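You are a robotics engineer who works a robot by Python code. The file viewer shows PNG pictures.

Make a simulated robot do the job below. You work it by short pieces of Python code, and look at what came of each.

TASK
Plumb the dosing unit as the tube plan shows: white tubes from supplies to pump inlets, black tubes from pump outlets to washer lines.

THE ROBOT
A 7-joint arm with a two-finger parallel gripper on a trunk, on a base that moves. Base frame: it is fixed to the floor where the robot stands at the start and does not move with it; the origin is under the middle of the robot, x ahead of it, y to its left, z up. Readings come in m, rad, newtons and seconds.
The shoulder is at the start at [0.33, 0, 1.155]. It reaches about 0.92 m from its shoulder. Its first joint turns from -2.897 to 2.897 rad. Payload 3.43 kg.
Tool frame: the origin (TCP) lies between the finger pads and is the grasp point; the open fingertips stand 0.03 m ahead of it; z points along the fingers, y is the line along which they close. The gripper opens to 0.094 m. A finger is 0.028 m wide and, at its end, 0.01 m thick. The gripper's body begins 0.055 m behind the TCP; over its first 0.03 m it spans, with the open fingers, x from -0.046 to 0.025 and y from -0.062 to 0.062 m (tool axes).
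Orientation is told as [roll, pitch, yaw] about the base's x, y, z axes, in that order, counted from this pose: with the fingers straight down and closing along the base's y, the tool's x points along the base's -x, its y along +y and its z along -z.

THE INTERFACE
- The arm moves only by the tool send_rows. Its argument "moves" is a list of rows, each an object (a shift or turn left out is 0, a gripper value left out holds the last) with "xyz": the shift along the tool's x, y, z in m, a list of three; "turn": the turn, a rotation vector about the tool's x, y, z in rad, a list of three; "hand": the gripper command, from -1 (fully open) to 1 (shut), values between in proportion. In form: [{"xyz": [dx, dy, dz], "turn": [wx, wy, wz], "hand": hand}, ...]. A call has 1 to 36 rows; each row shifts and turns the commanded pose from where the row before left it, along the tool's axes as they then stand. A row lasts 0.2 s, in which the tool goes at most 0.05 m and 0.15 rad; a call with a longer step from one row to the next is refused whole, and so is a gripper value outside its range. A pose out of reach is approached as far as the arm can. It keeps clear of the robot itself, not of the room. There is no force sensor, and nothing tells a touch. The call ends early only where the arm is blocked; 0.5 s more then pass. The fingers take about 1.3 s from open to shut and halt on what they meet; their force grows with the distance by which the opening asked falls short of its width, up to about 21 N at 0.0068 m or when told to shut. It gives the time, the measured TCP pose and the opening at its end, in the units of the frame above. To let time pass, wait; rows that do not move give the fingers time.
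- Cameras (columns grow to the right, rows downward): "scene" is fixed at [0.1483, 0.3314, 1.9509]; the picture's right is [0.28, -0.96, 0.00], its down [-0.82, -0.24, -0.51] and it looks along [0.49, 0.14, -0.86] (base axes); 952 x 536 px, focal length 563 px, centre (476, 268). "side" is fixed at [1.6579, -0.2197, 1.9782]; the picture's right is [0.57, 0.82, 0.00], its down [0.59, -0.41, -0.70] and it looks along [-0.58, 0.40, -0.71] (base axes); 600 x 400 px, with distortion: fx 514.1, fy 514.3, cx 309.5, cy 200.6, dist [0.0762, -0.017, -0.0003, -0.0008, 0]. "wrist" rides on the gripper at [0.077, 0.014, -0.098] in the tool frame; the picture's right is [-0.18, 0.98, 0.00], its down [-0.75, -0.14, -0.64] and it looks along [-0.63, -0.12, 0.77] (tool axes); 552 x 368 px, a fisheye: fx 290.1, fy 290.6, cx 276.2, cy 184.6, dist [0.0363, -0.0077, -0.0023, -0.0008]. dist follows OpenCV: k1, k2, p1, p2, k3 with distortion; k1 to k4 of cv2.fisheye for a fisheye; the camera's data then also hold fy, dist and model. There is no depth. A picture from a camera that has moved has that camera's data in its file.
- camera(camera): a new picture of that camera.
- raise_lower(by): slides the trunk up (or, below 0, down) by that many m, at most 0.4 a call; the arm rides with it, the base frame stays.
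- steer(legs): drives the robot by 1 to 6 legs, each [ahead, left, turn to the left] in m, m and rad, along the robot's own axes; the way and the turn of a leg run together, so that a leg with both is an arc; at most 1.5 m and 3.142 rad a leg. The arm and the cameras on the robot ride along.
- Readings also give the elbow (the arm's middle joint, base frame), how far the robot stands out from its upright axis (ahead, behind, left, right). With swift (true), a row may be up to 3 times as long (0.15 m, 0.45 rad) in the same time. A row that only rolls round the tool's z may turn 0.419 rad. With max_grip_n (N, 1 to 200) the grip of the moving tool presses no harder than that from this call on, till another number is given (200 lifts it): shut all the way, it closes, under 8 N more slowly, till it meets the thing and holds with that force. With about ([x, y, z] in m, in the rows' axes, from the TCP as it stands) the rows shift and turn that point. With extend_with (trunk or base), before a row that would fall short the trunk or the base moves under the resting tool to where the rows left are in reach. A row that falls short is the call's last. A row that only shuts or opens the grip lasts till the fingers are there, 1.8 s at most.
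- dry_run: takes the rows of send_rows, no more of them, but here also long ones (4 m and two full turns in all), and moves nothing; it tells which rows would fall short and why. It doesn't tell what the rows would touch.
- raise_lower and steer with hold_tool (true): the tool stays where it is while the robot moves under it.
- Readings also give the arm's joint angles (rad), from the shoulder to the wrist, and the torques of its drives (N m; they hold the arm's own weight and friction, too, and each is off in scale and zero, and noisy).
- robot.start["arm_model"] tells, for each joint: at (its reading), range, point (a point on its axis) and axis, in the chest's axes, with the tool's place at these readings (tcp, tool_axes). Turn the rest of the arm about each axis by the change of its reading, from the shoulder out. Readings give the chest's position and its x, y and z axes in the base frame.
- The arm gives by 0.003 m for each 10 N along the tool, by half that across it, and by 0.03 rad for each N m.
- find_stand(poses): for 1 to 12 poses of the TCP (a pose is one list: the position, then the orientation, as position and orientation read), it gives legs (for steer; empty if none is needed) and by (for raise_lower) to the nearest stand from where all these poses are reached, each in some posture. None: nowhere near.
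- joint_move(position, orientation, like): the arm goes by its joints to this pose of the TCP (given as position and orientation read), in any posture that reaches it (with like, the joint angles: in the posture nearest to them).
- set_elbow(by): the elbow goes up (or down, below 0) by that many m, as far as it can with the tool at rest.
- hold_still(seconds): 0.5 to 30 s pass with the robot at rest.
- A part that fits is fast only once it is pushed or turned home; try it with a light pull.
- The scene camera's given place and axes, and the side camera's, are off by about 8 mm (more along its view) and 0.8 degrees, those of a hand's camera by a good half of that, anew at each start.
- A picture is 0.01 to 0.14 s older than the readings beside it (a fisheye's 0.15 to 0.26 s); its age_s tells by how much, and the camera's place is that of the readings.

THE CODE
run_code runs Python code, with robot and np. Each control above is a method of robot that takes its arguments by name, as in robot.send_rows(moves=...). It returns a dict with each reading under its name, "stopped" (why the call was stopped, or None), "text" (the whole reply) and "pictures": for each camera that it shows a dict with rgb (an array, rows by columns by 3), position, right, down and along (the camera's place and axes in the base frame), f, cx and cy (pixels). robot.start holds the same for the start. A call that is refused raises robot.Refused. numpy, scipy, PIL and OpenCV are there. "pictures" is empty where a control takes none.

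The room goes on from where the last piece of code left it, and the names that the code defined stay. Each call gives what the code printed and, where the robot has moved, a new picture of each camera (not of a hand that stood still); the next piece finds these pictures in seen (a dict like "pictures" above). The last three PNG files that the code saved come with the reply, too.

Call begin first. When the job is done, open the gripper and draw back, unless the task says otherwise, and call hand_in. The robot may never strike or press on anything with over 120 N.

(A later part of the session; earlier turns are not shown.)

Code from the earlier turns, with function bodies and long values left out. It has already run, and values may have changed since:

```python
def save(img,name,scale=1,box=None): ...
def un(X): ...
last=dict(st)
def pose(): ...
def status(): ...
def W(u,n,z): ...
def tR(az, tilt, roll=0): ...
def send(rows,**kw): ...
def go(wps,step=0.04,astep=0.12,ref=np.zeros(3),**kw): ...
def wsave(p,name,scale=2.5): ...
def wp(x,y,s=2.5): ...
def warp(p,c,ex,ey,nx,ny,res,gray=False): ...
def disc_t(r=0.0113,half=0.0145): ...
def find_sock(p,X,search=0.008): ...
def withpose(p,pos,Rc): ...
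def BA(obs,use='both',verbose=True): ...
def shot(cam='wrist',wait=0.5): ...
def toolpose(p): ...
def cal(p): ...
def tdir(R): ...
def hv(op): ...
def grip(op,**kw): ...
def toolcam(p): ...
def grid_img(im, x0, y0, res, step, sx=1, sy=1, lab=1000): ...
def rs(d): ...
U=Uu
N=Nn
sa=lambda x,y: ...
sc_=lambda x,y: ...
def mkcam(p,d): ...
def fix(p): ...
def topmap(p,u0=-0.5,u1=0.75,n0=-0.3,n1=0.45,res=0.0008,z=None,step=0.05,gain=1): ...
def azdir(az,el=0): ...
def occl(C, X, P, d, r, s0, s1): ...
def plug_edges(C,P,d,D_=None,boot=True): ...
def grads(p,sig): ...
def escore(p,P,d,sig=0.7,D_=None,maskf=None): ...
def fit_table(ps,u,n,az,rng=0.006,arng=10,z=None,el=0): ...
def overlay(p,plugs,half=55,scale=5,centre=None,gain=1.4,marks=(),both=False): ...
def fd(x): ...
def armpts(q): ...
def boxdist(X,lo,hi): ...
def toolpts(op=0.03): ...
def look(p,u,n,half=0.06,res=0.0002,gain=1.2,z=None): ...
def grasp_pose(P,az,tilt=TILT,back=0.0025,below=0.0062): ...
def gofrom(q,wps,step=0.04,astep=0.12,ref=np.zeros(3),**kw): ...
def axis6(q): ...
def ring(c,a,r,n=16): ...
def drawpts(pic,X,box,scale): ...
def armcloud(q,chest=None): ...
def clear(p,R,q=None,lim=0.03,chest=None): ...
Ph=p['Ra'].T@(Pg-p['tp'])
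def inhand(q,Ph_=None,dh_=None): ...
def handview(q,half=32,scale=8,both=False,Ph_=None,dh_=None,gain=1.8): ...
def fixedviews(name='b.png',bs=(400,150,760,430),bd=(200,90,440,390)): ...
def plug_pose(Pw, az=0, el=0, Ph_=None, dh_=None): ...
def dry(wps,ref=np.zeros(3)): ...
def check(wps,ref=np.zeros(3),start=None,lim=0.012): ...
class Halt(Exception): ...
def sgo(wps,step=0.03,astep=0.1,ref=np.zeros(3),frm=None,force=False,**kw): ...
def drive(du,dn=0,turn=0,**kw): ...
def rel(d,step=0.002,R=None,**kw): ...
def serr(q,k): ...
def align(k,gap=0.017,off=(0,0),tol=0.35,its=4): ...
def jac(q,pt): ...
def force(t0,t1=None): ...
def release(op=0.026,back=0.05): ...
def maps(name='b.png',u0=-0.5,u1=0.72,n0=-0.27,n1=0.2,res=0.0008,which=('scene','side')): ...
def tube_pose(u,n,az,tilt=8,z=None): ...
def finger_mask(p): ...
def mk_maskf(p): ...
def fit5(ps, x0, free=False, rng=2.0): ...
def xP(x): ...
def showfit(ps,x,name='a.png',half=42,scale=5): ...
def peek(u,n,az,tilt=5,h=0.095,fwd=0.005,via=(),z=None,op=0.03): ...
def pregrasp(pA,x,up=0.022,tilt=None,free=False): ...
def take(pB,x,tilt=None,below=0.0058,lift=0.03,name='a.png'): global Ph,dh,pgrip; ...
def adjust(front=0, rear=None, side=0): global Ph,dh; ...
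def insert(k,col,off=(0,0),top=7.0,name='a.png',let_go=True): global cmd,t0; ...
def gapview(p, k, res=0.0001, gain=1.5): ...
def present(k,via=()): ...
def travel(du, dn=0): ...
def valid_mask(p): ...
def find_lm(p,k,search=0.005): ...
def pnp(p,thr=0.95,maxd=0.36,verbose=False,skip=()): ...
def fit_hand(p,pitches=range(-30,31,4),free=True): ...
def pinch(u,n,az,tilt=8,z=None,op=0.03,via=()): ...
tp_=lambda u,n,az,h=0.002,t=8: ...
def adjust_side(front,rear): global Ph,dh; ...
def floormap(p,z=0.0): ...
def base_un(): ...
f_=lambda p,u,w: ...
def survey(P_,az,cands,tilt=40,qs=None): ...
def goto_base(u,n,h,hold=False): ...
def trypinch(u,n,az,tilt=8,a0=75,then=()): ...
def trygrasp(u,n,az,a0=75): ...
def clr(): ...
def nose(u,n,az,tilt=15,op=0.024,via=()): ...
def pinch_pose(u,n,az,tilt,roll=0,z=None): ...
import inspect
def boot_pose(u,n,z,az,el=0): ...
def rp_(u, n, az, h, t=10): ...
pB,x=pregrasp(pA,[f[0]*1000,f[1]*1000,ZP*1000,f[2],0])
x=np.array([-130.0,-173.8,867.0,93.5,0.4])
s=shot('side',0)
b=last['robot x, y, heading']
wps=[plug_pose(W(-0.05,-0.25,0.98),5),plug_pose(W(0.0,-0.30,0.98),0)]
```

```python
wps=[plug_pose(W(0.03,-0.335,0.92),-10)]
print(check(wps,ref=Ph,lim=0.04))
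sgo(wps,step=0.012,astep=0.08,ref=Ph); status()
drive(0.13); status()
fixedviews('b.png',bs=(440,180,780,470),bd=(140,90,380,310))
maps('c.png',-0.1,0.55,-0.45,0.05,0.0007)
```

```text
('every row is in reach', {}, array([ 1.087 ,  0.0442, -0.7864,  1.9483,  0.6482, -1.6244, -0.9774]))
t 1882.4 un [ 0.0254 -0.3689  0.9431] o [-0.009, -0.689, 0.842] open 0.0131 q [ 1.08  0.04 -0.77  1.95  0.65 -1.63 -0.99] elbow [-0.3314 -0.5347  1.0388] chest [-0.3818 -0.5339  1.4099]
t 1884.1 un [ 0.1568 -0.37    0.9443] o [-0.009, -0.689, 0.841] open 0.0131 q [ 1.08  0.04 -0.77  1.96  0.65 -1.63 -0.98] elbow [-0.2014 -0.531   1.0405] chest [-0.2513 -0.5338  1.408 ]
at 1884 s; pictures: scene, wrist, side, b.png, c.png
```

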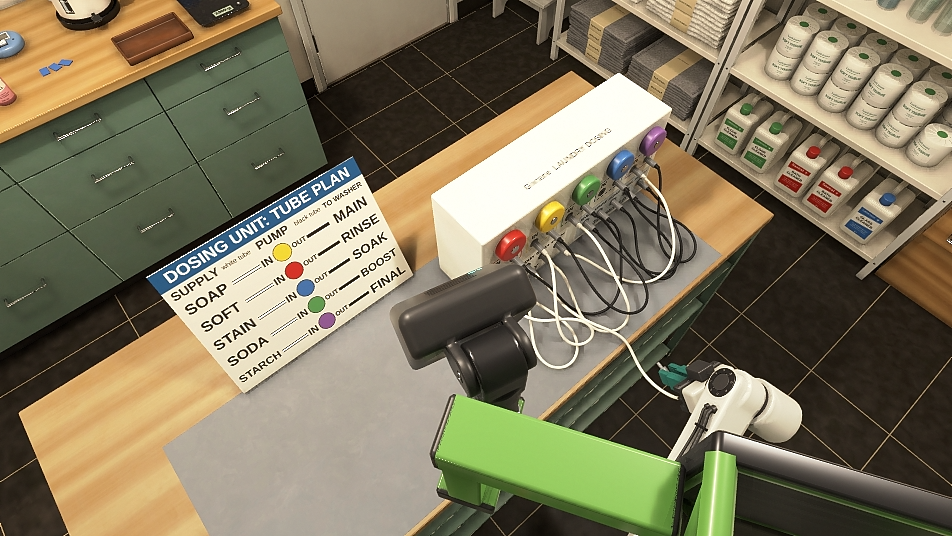

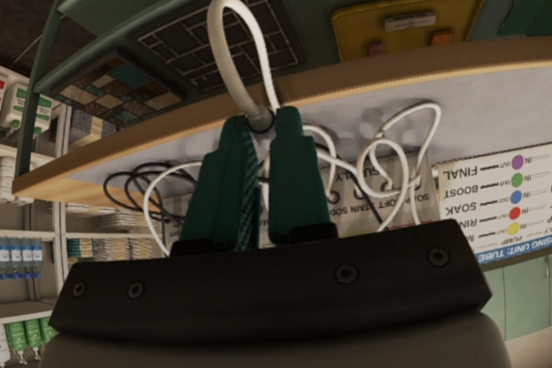

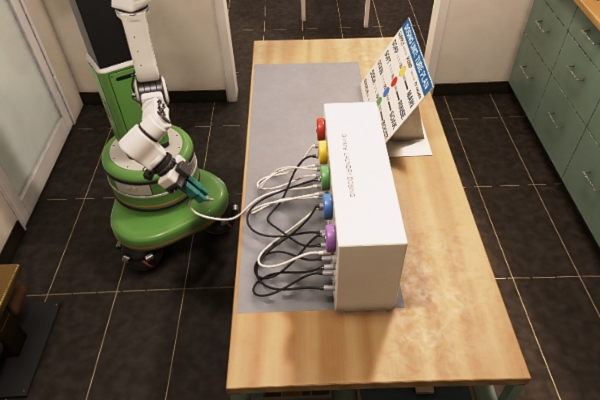

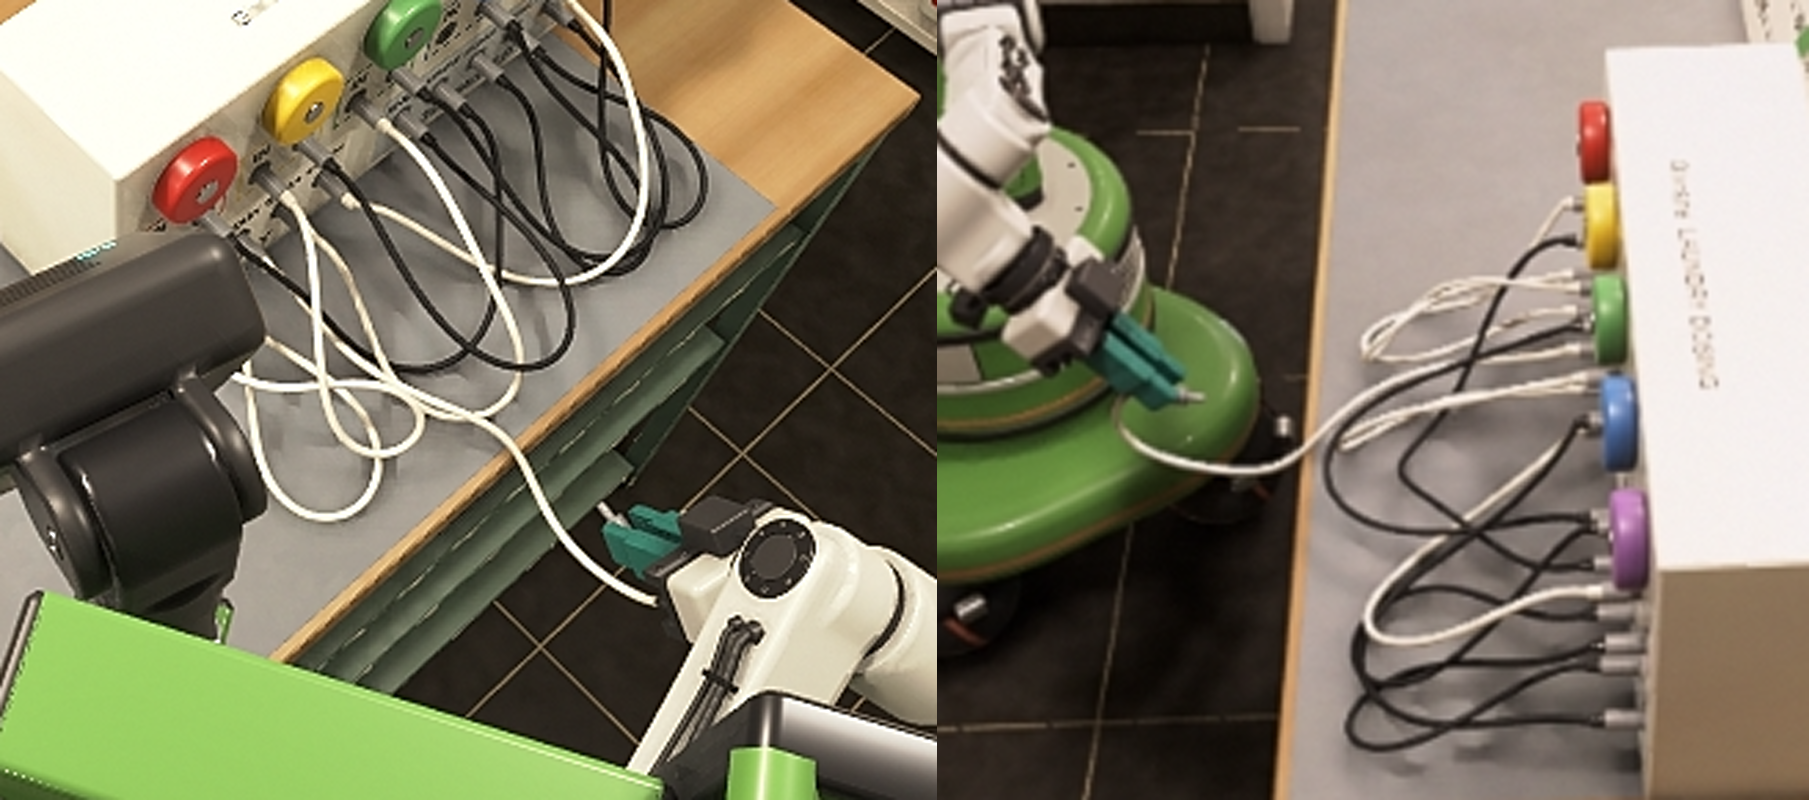

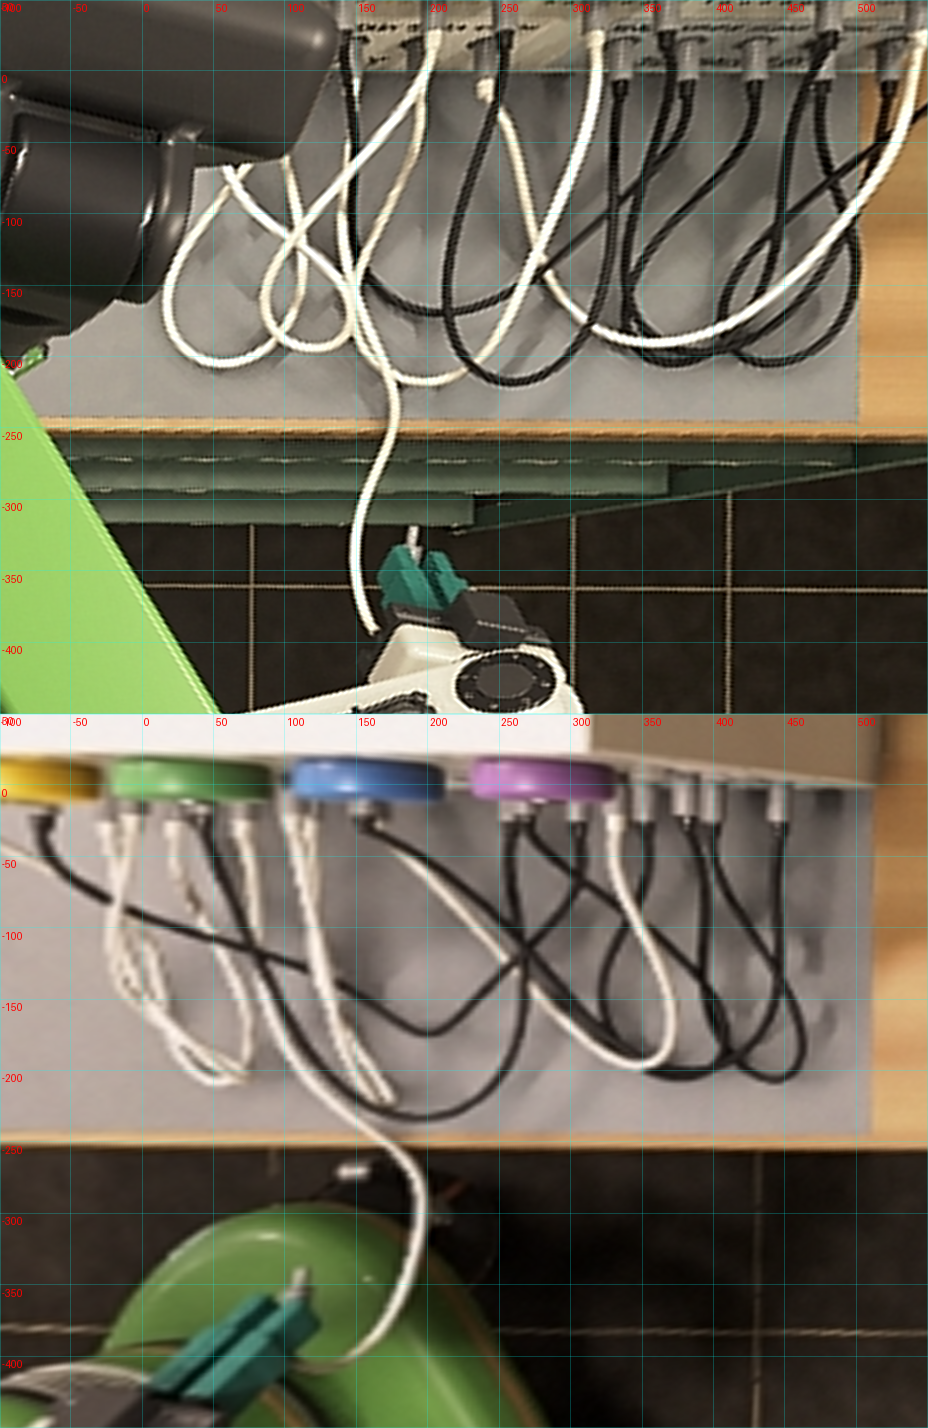

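```python
sgo([plug_pose(W(0.15,-0.31,0.99),-5),plug_pose(W(0.16,-0.27,1.05),0)],step=0.015,astep=0.08,ref=Ph); status()
fixedviews('a.png',bs=(440,180,780,470),bd=(140,90,380,310))
drive(0.10); status()
drive(0.22,0,hold_tool=True); status(); print(clr())
fixedviews('b.png',bs=(440,140,780,430),bd=(140,90,380,310))
```

```text
t 1887.4 un [ 0.1605 -0.3018  1.075 ] o [0.001, -0.693, 1.009] open 0.0131 q [ 0.89  0.31 -0.79  2.11  0.86 -1.81 -0.66] elbow [-0.1082 -0.5515  1.0628] chest [-0.2518 -0.5335  1.4087]
t 1889.0 un [ 0.2626 -0.3028  1.0741] o [0.001, -0.693, 1.009] open 0.0131 q [ 0.89  0.31 -0.79  2.11  0.86 -1.81 -0.66] elbow [-0.0107 -0.5546  1.0617] chest [-0.1499 -0.5335  1.408 ]
t 1893.1 un [ 0.2626 -0.3027  1.0738] o [0.002, -0.692, 1.01] open 0.0131 q [ 0.86 -0.14 -0.82  2.52  0.55 -2.   -0.73] elbow [-0.0095 -0.4995  1.0374] chest [ 0.0087 -0.5331  1.4091]
{}
at 1893 s; pictures: scene, wrist, side, a.png, b.png
```

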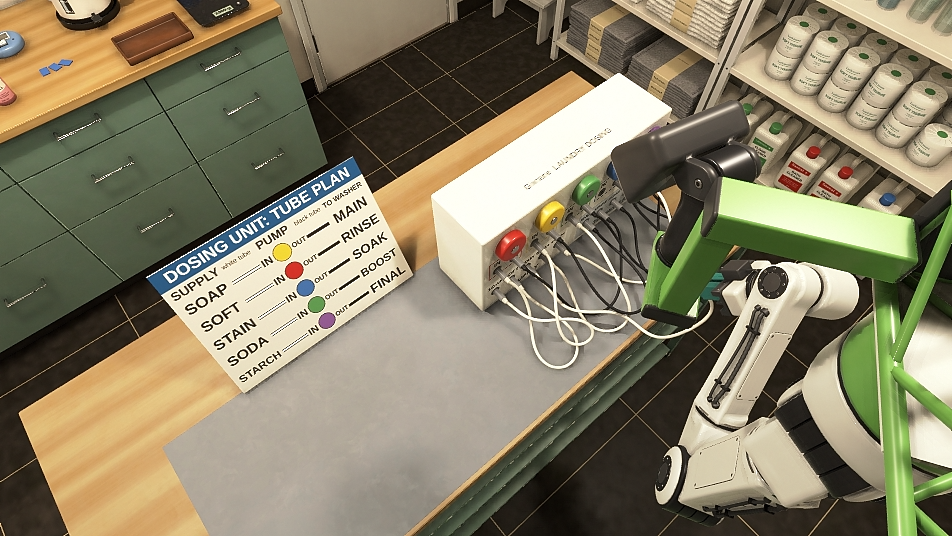

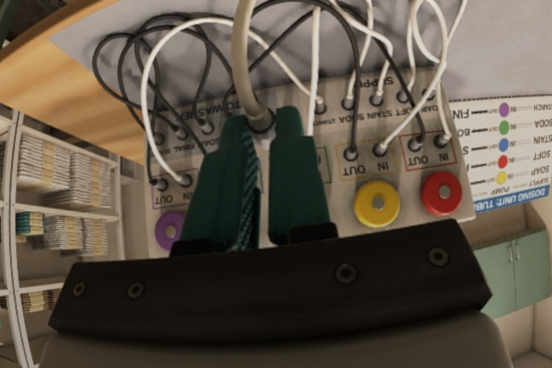

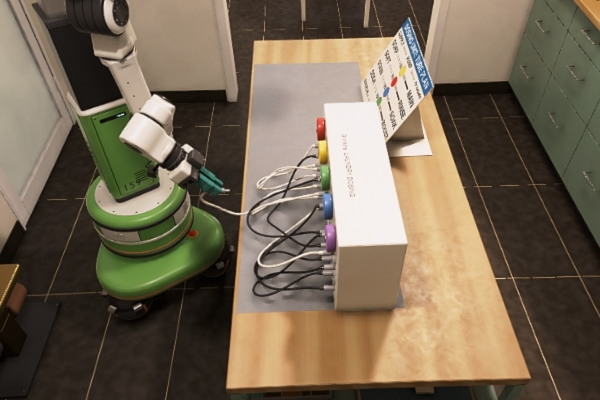

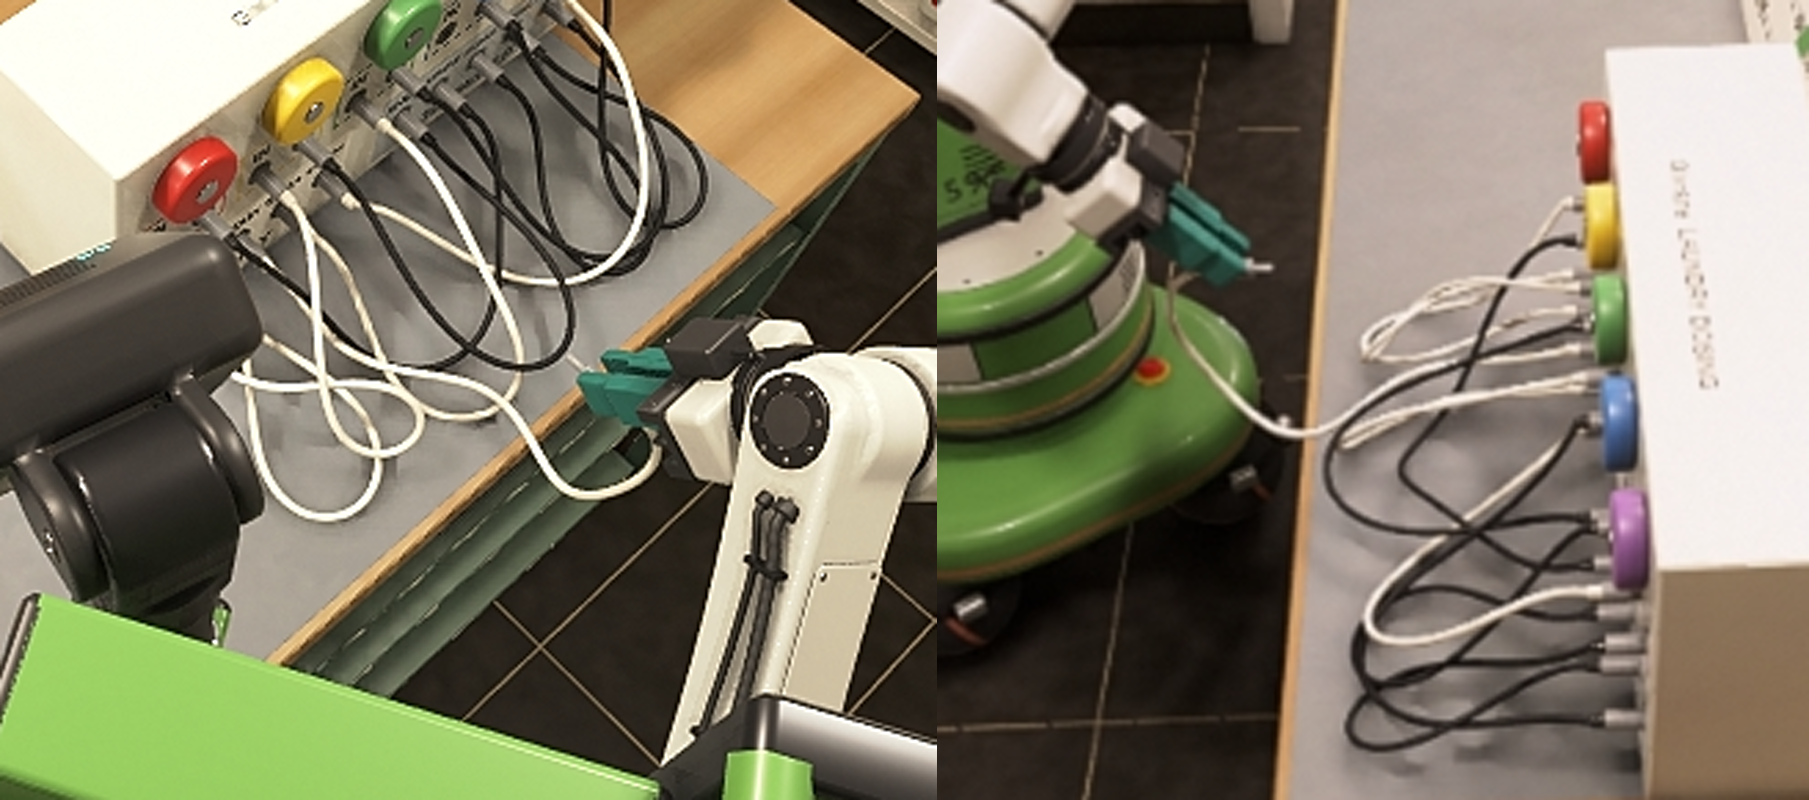

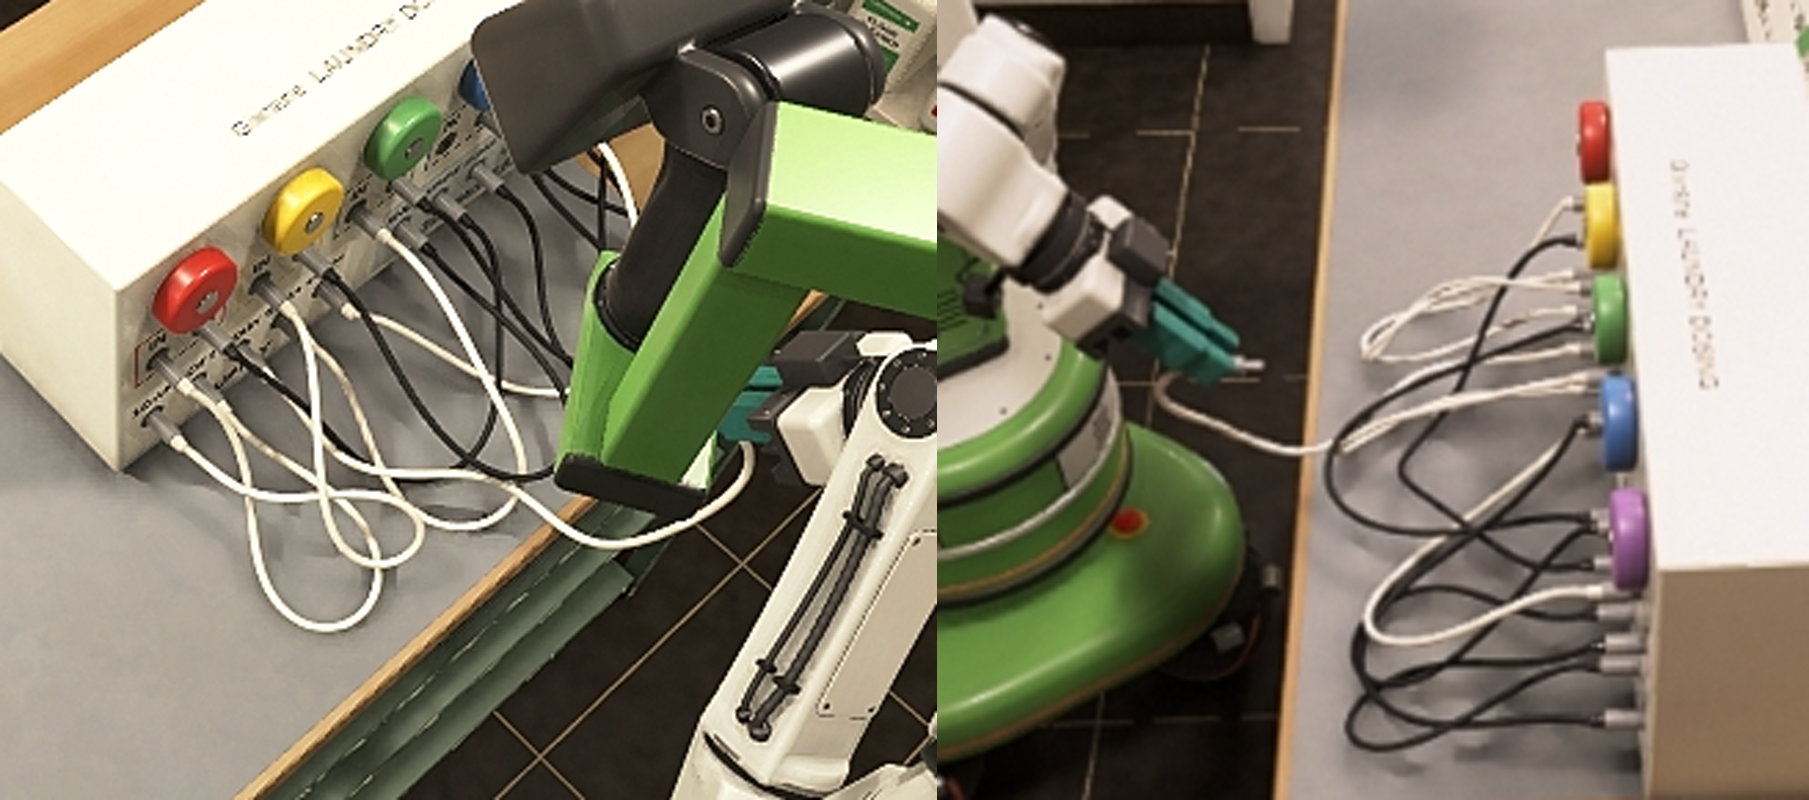

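```python
wps=[plug_pose(W(0.25,-0.21,1.10),0),plug_pose(W(0.28,-0.15,1.10),0)]
print(check(wps,ref=Ph,lim=0.04))
sgo(wps,step=0.015,astep=0.08,ref=Ph); status()
drive(0.05); drive(0.11,0,hold_tool=True); status()
sgo([plug_pose(W(0.335,-0.11,1.05),0)],step=0.012,ref=Ph); status(); print(clr())
fixedviews('b.png',bs=(460,130,760,400),bd=(180,110,380,310))
save(handview(pnp(shot()),both=True,gain=1.7,scale=6),'a.png')
```

```text
('every row is in reach', {}, array([ 0.6091,  0.2403, -0.9768,  2.375 ,  0.5855, -1.824 , -0.2453]))
t 1896.5 un [ 0.2797 -0.1809  1.1268] o [0.001, -0.692, 1.01] open 0.0131 q [ 0.61  0.25 -0.98  2.38  0.59 -1.82 -0.24] elbow [ 0.1212 -0.5064  1.0547] chest [ 0.0085 -0.533   1.4091]
t 1900.6 un [ 0.3297 -0.1824  1.1262] o [0.0, -0.693, 1.009] open 0.0131 q [ 0.49  0.02 -1.11  2.56  0.28 -1.9  -0.21] elbow [ 0.1912 -0.4974  1.0387] chest [ 0.1687 -0.5317  1.4087]
t 1902.2 un [ 0.3346 -0.1423  1.0743] o [0.001, -0.691, 1.009] open 0.0131 q [ 0.47 -0.01 -1.11  2.36  0.23 -1.7  -0.27] elbow [ 0.1745 -0.4996  1.0361] chest [ 0.1685 -0.5317  1.4087]
{}
at 1903 s; pictures: scene, wrist, side, b.png, a.png
```

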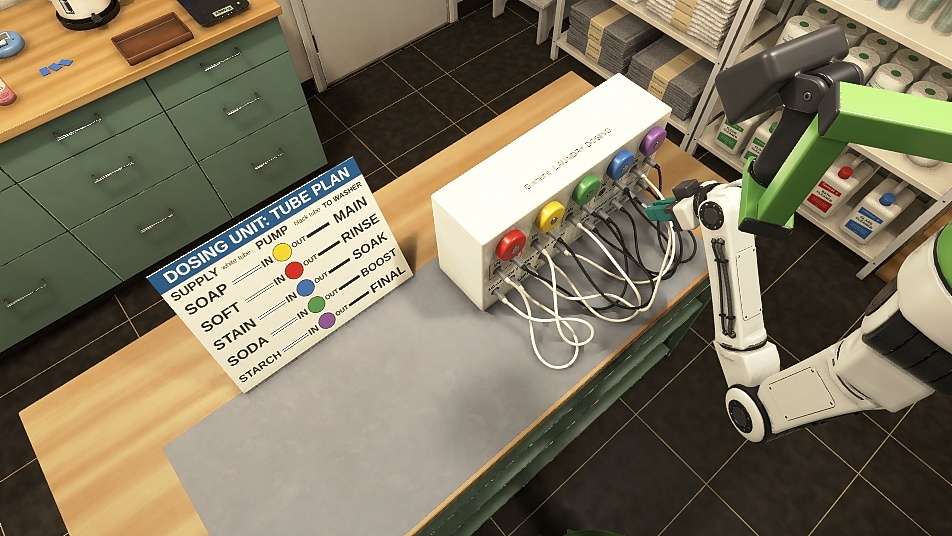

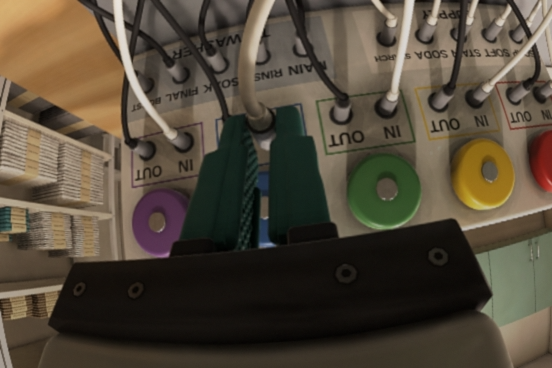

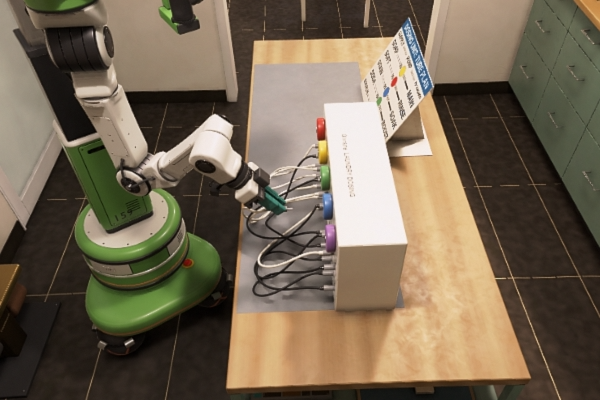

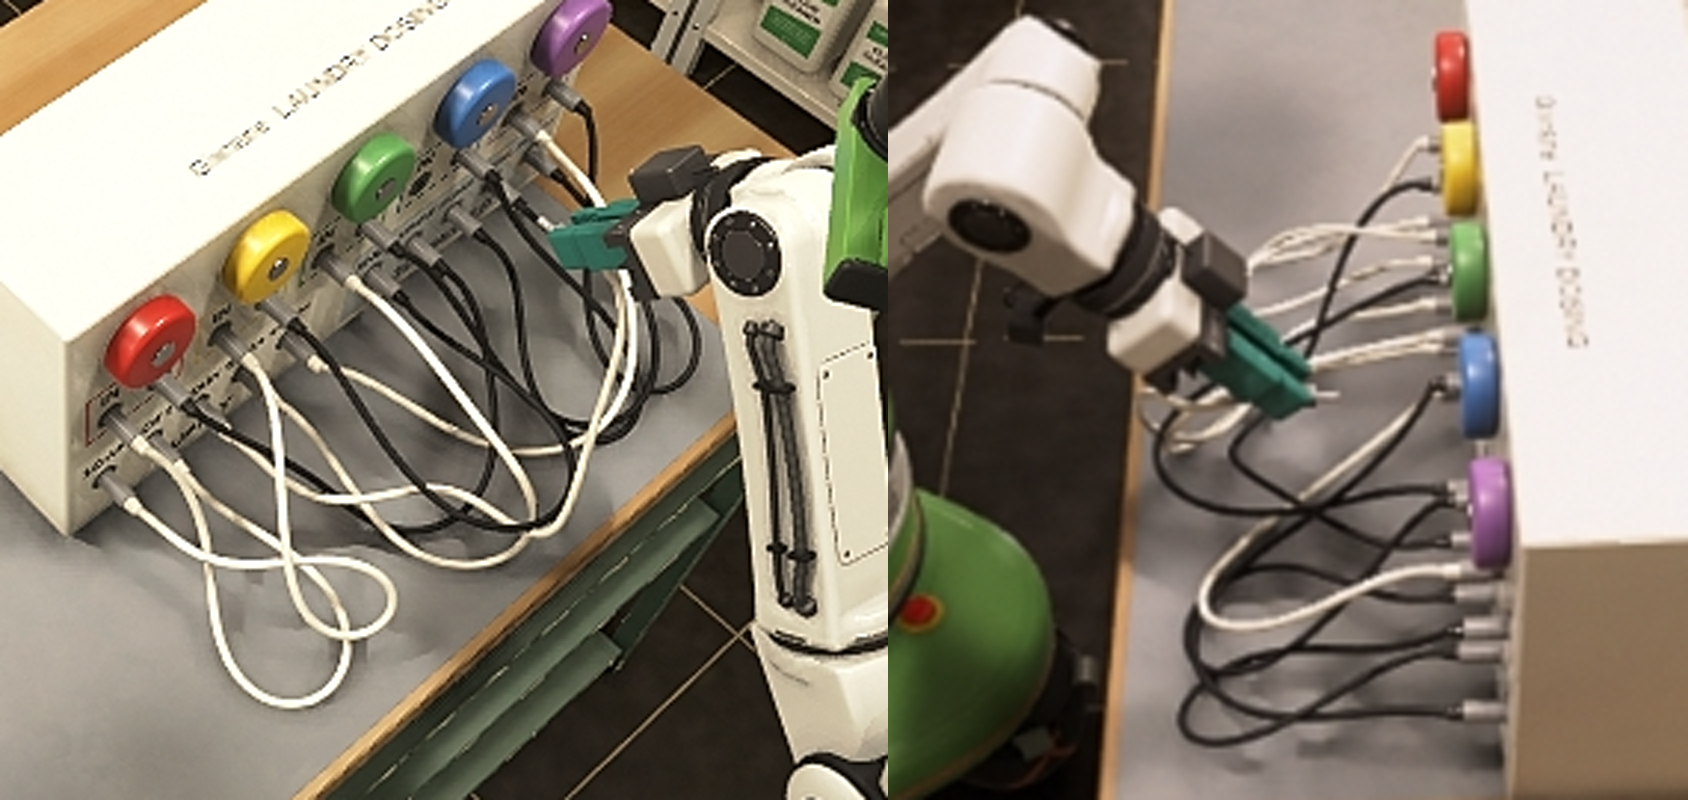

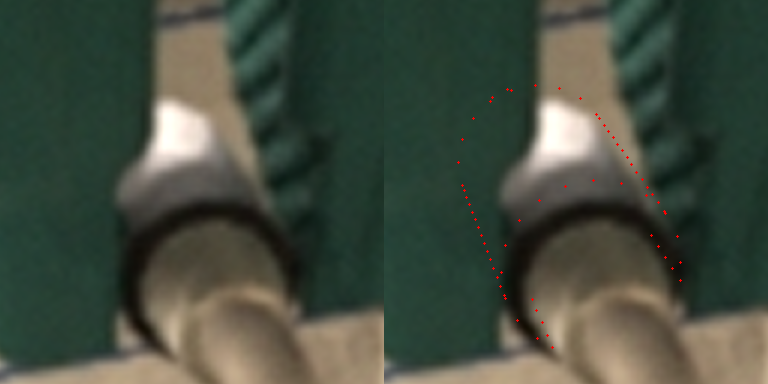

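```python
adjust(-2.3,-3.3)
p=present('U7'); fixedviews('b.png',bs=(470,130,720,380),bd=(200,130,380,310))
```

```text
Ph [-0.0081  0.0007  0.041 ] pitch change -0.4
pnp 3 [-0.4 -0.7  0.4 -0.  -0.1  0.2] rms 0.07
t 1905.1 un [ 0.3359 -0.056   1.0231] o [0.003, -0.692, 1.009] open 0.0131 q [ 0.33  0.17 -1.16  2.05  0.25 -1.43 -0.08] elbow [ 0.2369 -0.4814  1.0454] chest [ 0.1685 -0.5317  1.4087]
at 1905 s; pictures: scene, wrist, side, a.png, b.png
```

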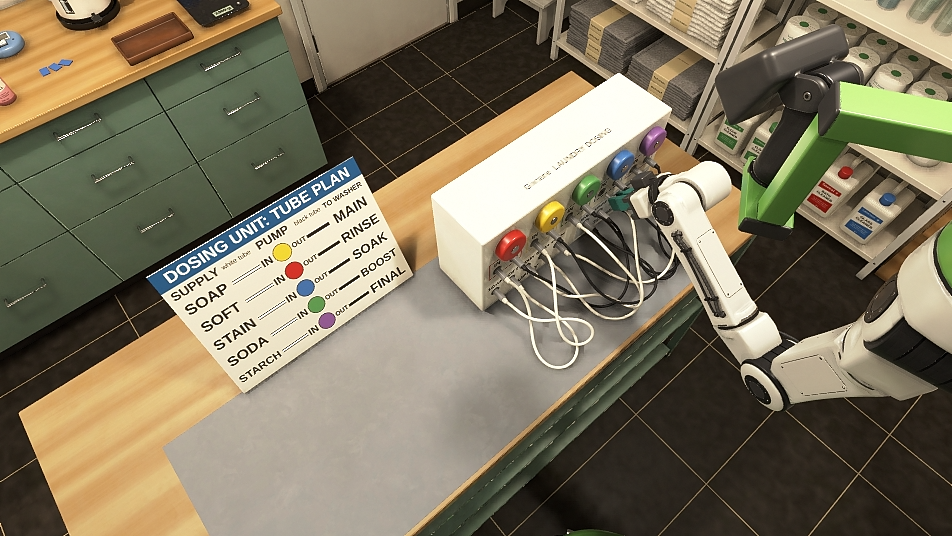

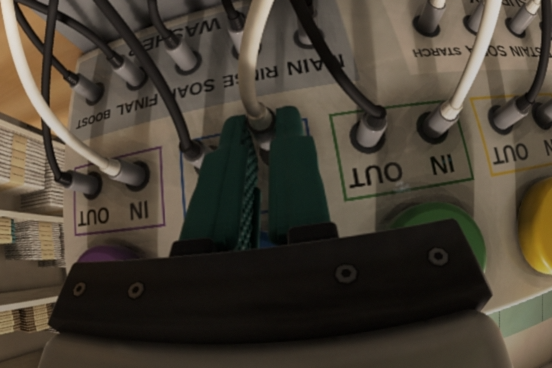

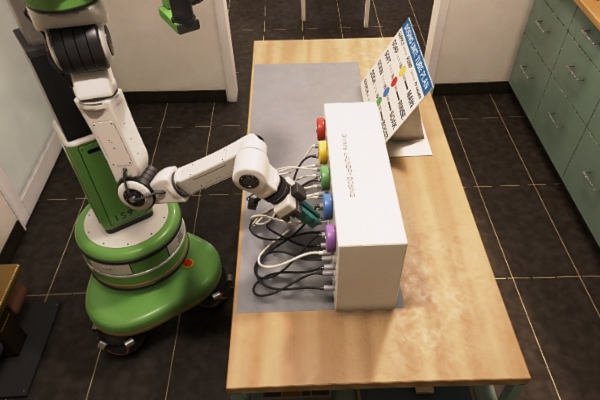

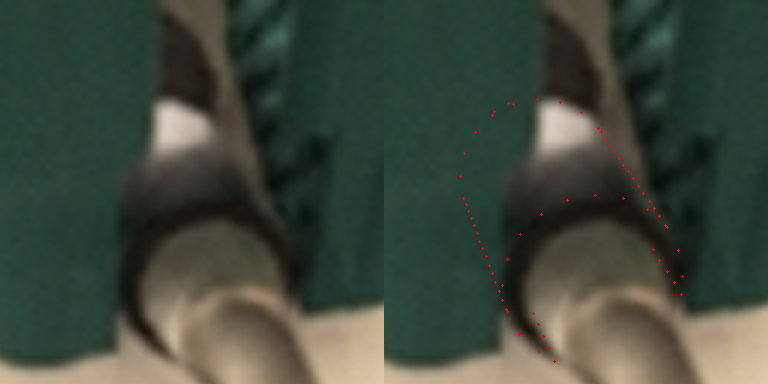

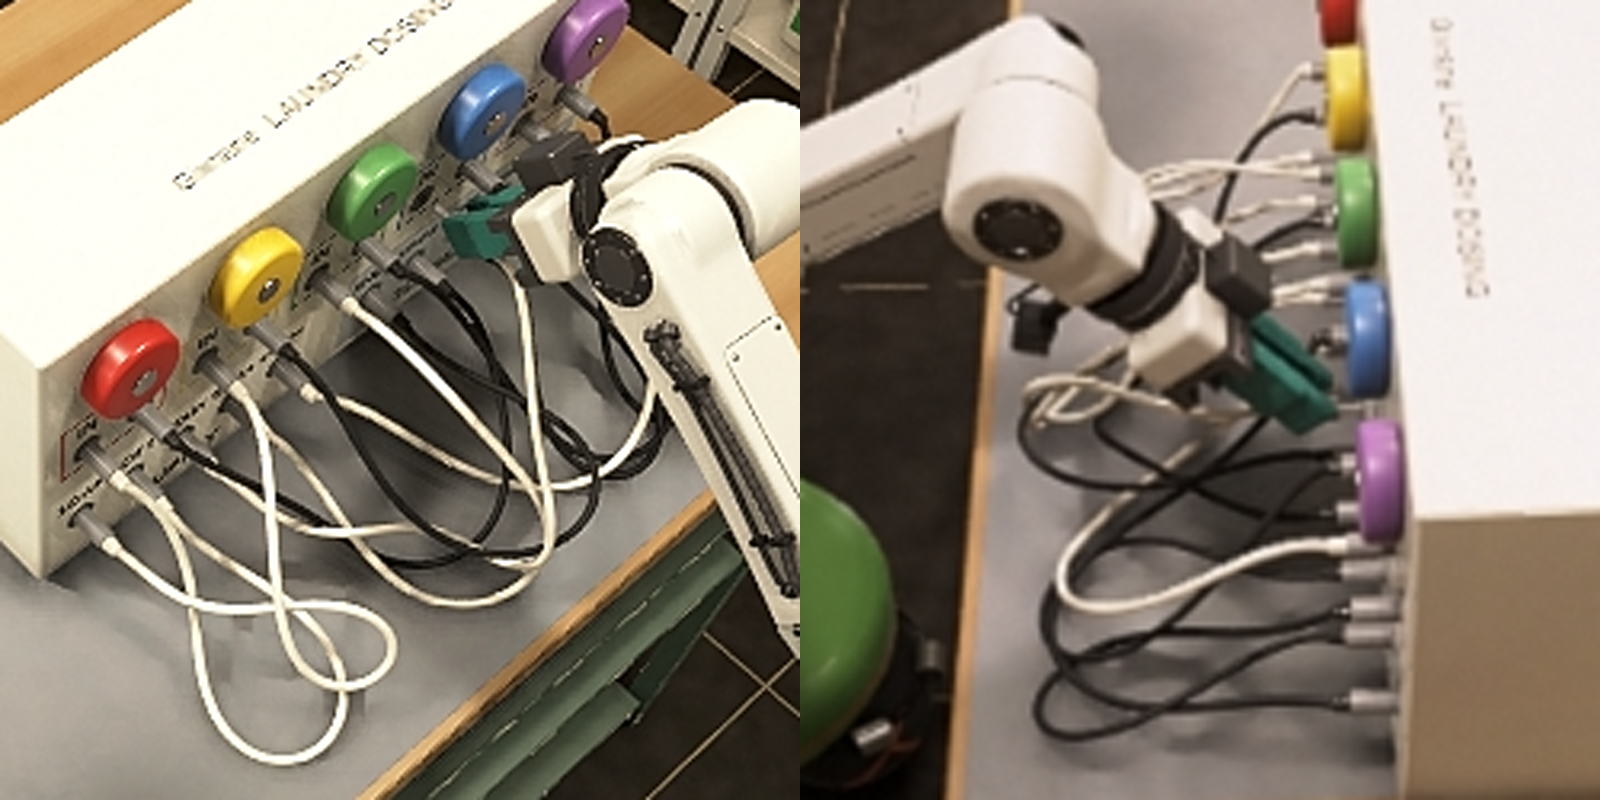

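```python
insert('U7','W'); status()
fixedviews('b.png',bs=(470,110,750,400),bd=(200,120,380,330))
```

```text
align U7 [  0.49 -24.35   0.34] ang 0.41 n 3
 align U7 [  0.28 -17.42  -0.27] ang 0.32 n 3
 cmd -6.0 meas [-0.1 -7.8  0.3] 3 0.0131 F [ 2.2  5.8 -2.4]
 cmd 1.0 meas [-0.1 -4.1  0.2] 3 0.0131 F [ 2.7 14.9 -0.5]
 cmd 5.0 meas [0.1 0.4 0.2] 3 0.0131 F [ 3.4 14.1 -1. ]
 cmd 7.0 meas [ 0.   0.5 -0. ] 3 0.0131 F [ 4.1 18.9 -1.3]
 cmd -1.0 meas [-0.   0.6  0.1] 3 0.0131 F [ 1.4 -2.  -1.2]
 cmd -2.2 meas [0.1 0.3 0.1] 4 0.0131 F [ 0.7 -6.3  0.9]
SEATED U7 {'L1': 'W', 'L5': 'W', 'L10': 'B', 'L9': 'B', 'U10': 'B', 'L2': 'W', 'U1': 'W', 'L3': 'W', 'L7': 'B', 'U2': 'B', 'L4': 'W', 'U5': 'W', 'U3': 'W', 'L6': 'B', 'U4': 'B', 'L8': 'B', 'U6': 'B', 'U8': 'B', 'U9': 'W', 'U7': 'W'}
t 1919.0 un [ 0.3344 -0.076   1.0985] o [0.004, -0.704, 1.006] open 0.0261 q [ 0.31  0.26 -1.14  2.24  0.31 -1.62  0.02] elbow [ 0.2679 -0.4743  1.0546] chest [ 0.1675 -0.5338  1.4078]
at 1919 s; pictures: scene, wrist, side, a.png, b.png
```

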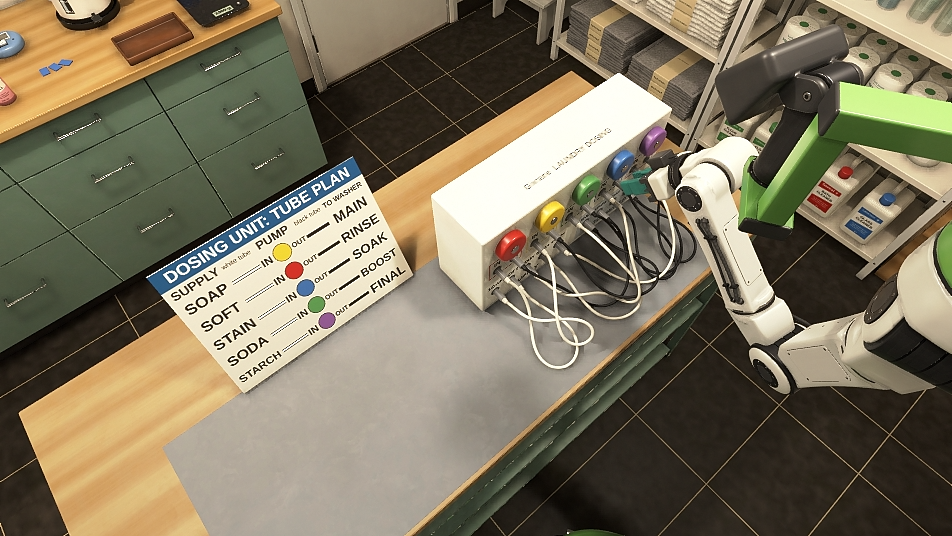

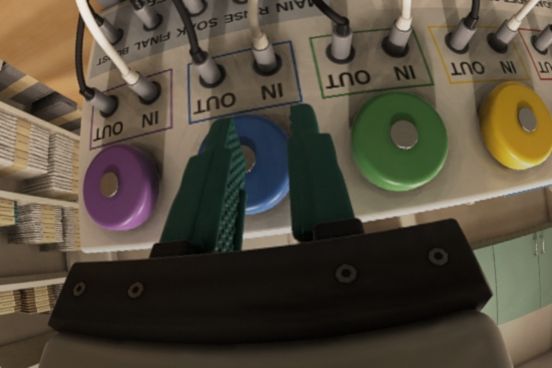

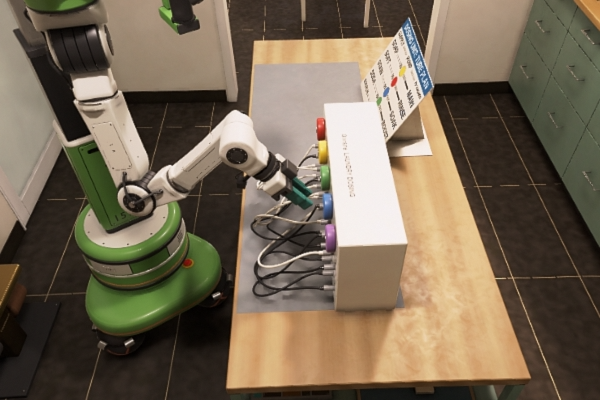

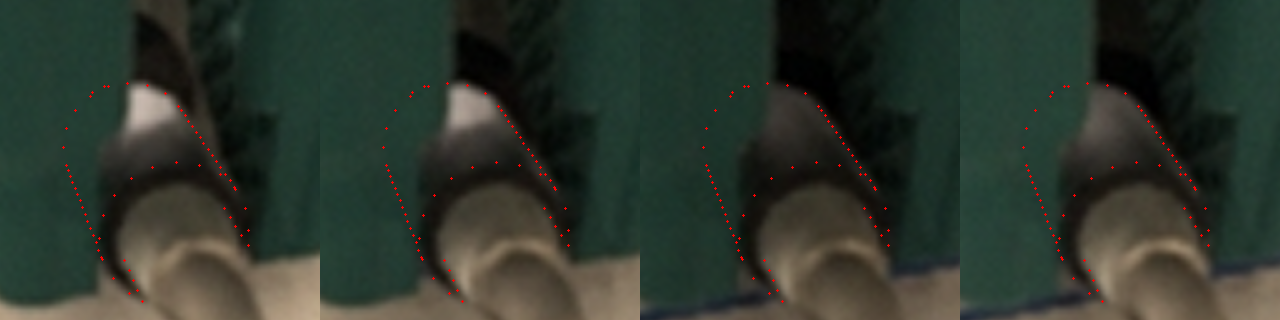

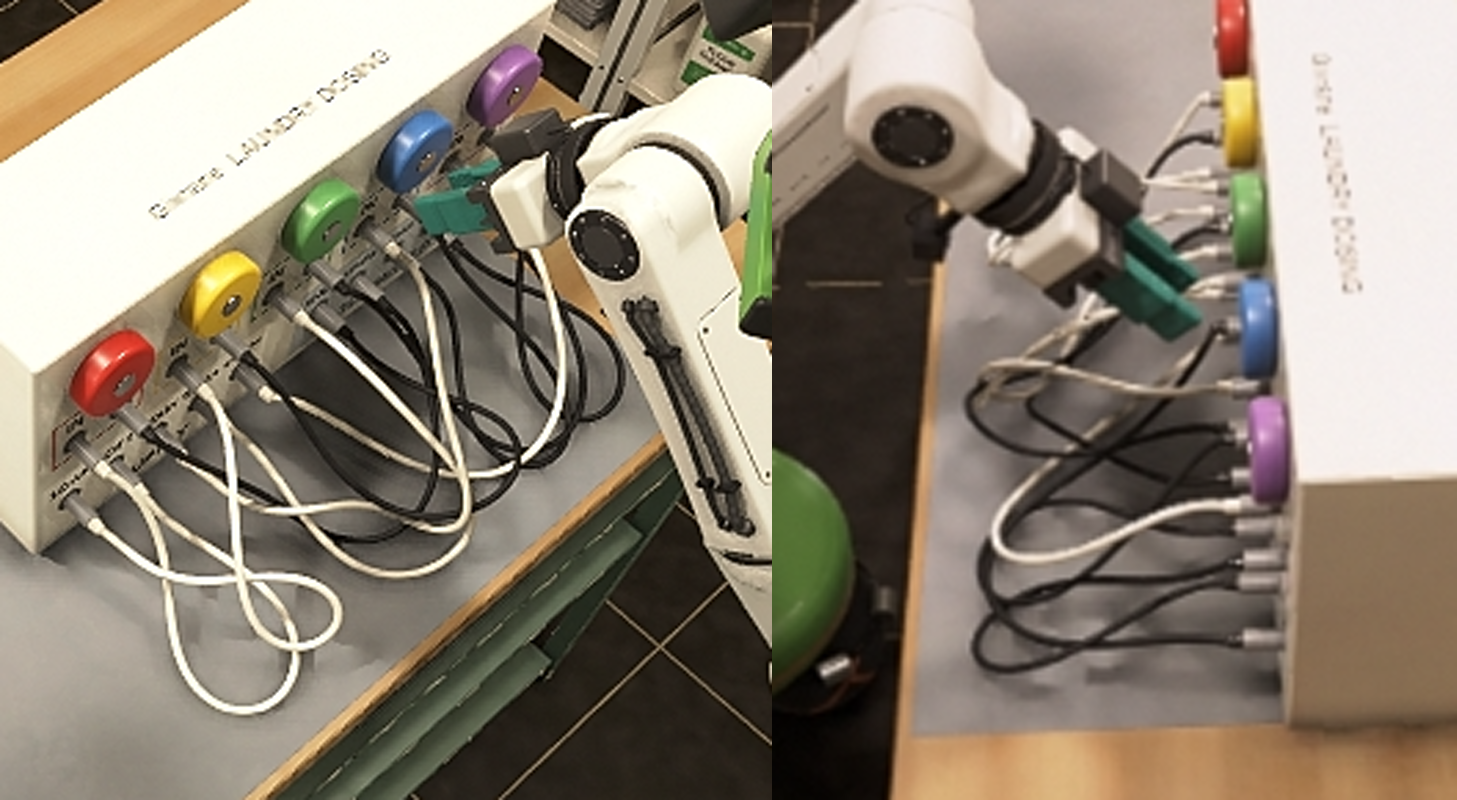

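```python
sgo([(W(0.335,-0.14,1.11),tR(0,25))]); grip(0.002)
CV=[]
first=True
for u in [0.45,0.37,0.29,0.21]:
    wps=[(W(u,-0.125,1.065),tR(62,12))]
    if first: wps=[(W(0.40,-0.15,1.11),tR(35,15)),(W(u,-0.135,1.10),tR(62,12))]+wps; first=False
    print(u,check(wps,lim=0.04)[:2])
    sgo(wps,step=0.025,astep=0.1); q=pnp(shot(),verbose=True); CV.append(q); print(clr())
status()
save(np.vstack([np.hstack([c['rgb'] for c in CV[:2]]),np.hstack([c['rgb'] for c in CV[2:4]])]),'a.png',1.5)
```

```text
0.45 ('every row is in reach', {})
{'pumps-body': 0.041}
0.37 ('every row is in reach', {})
pnp 3 [ 0.1 -0.1  0.3  0.1  0.1 -0. ] rms 0.05
{'pumps-body': 0.041}
0.29 ('every row is in reach', {})
pnp 4 [-0.3 -0.5  0.5  0.1 -0.1  0. ] rms 0.05
{'pumps-body': 0.044}
0.21 ('every row is in reach', {})
pnp 3 [ 0.3 -0.1  0.8  0.1 -0.2  0. ] rms 0.06
{'pumps-body': 0.041}
t 1929.8 un [ 0.2099 -0.1238  1.065 ] o [-0.003, -0.213, 2.091] open 0.0017 q [ 0.28  0.91 -1.66  2.26  1.02 -1.7  -0.18] elbow [ 0.4362 -0.4197  1.1764] chest [ 0.1675 -0.5341  1.4079]
at 1930 s; pictures: scene, wrist, side, a.png
```

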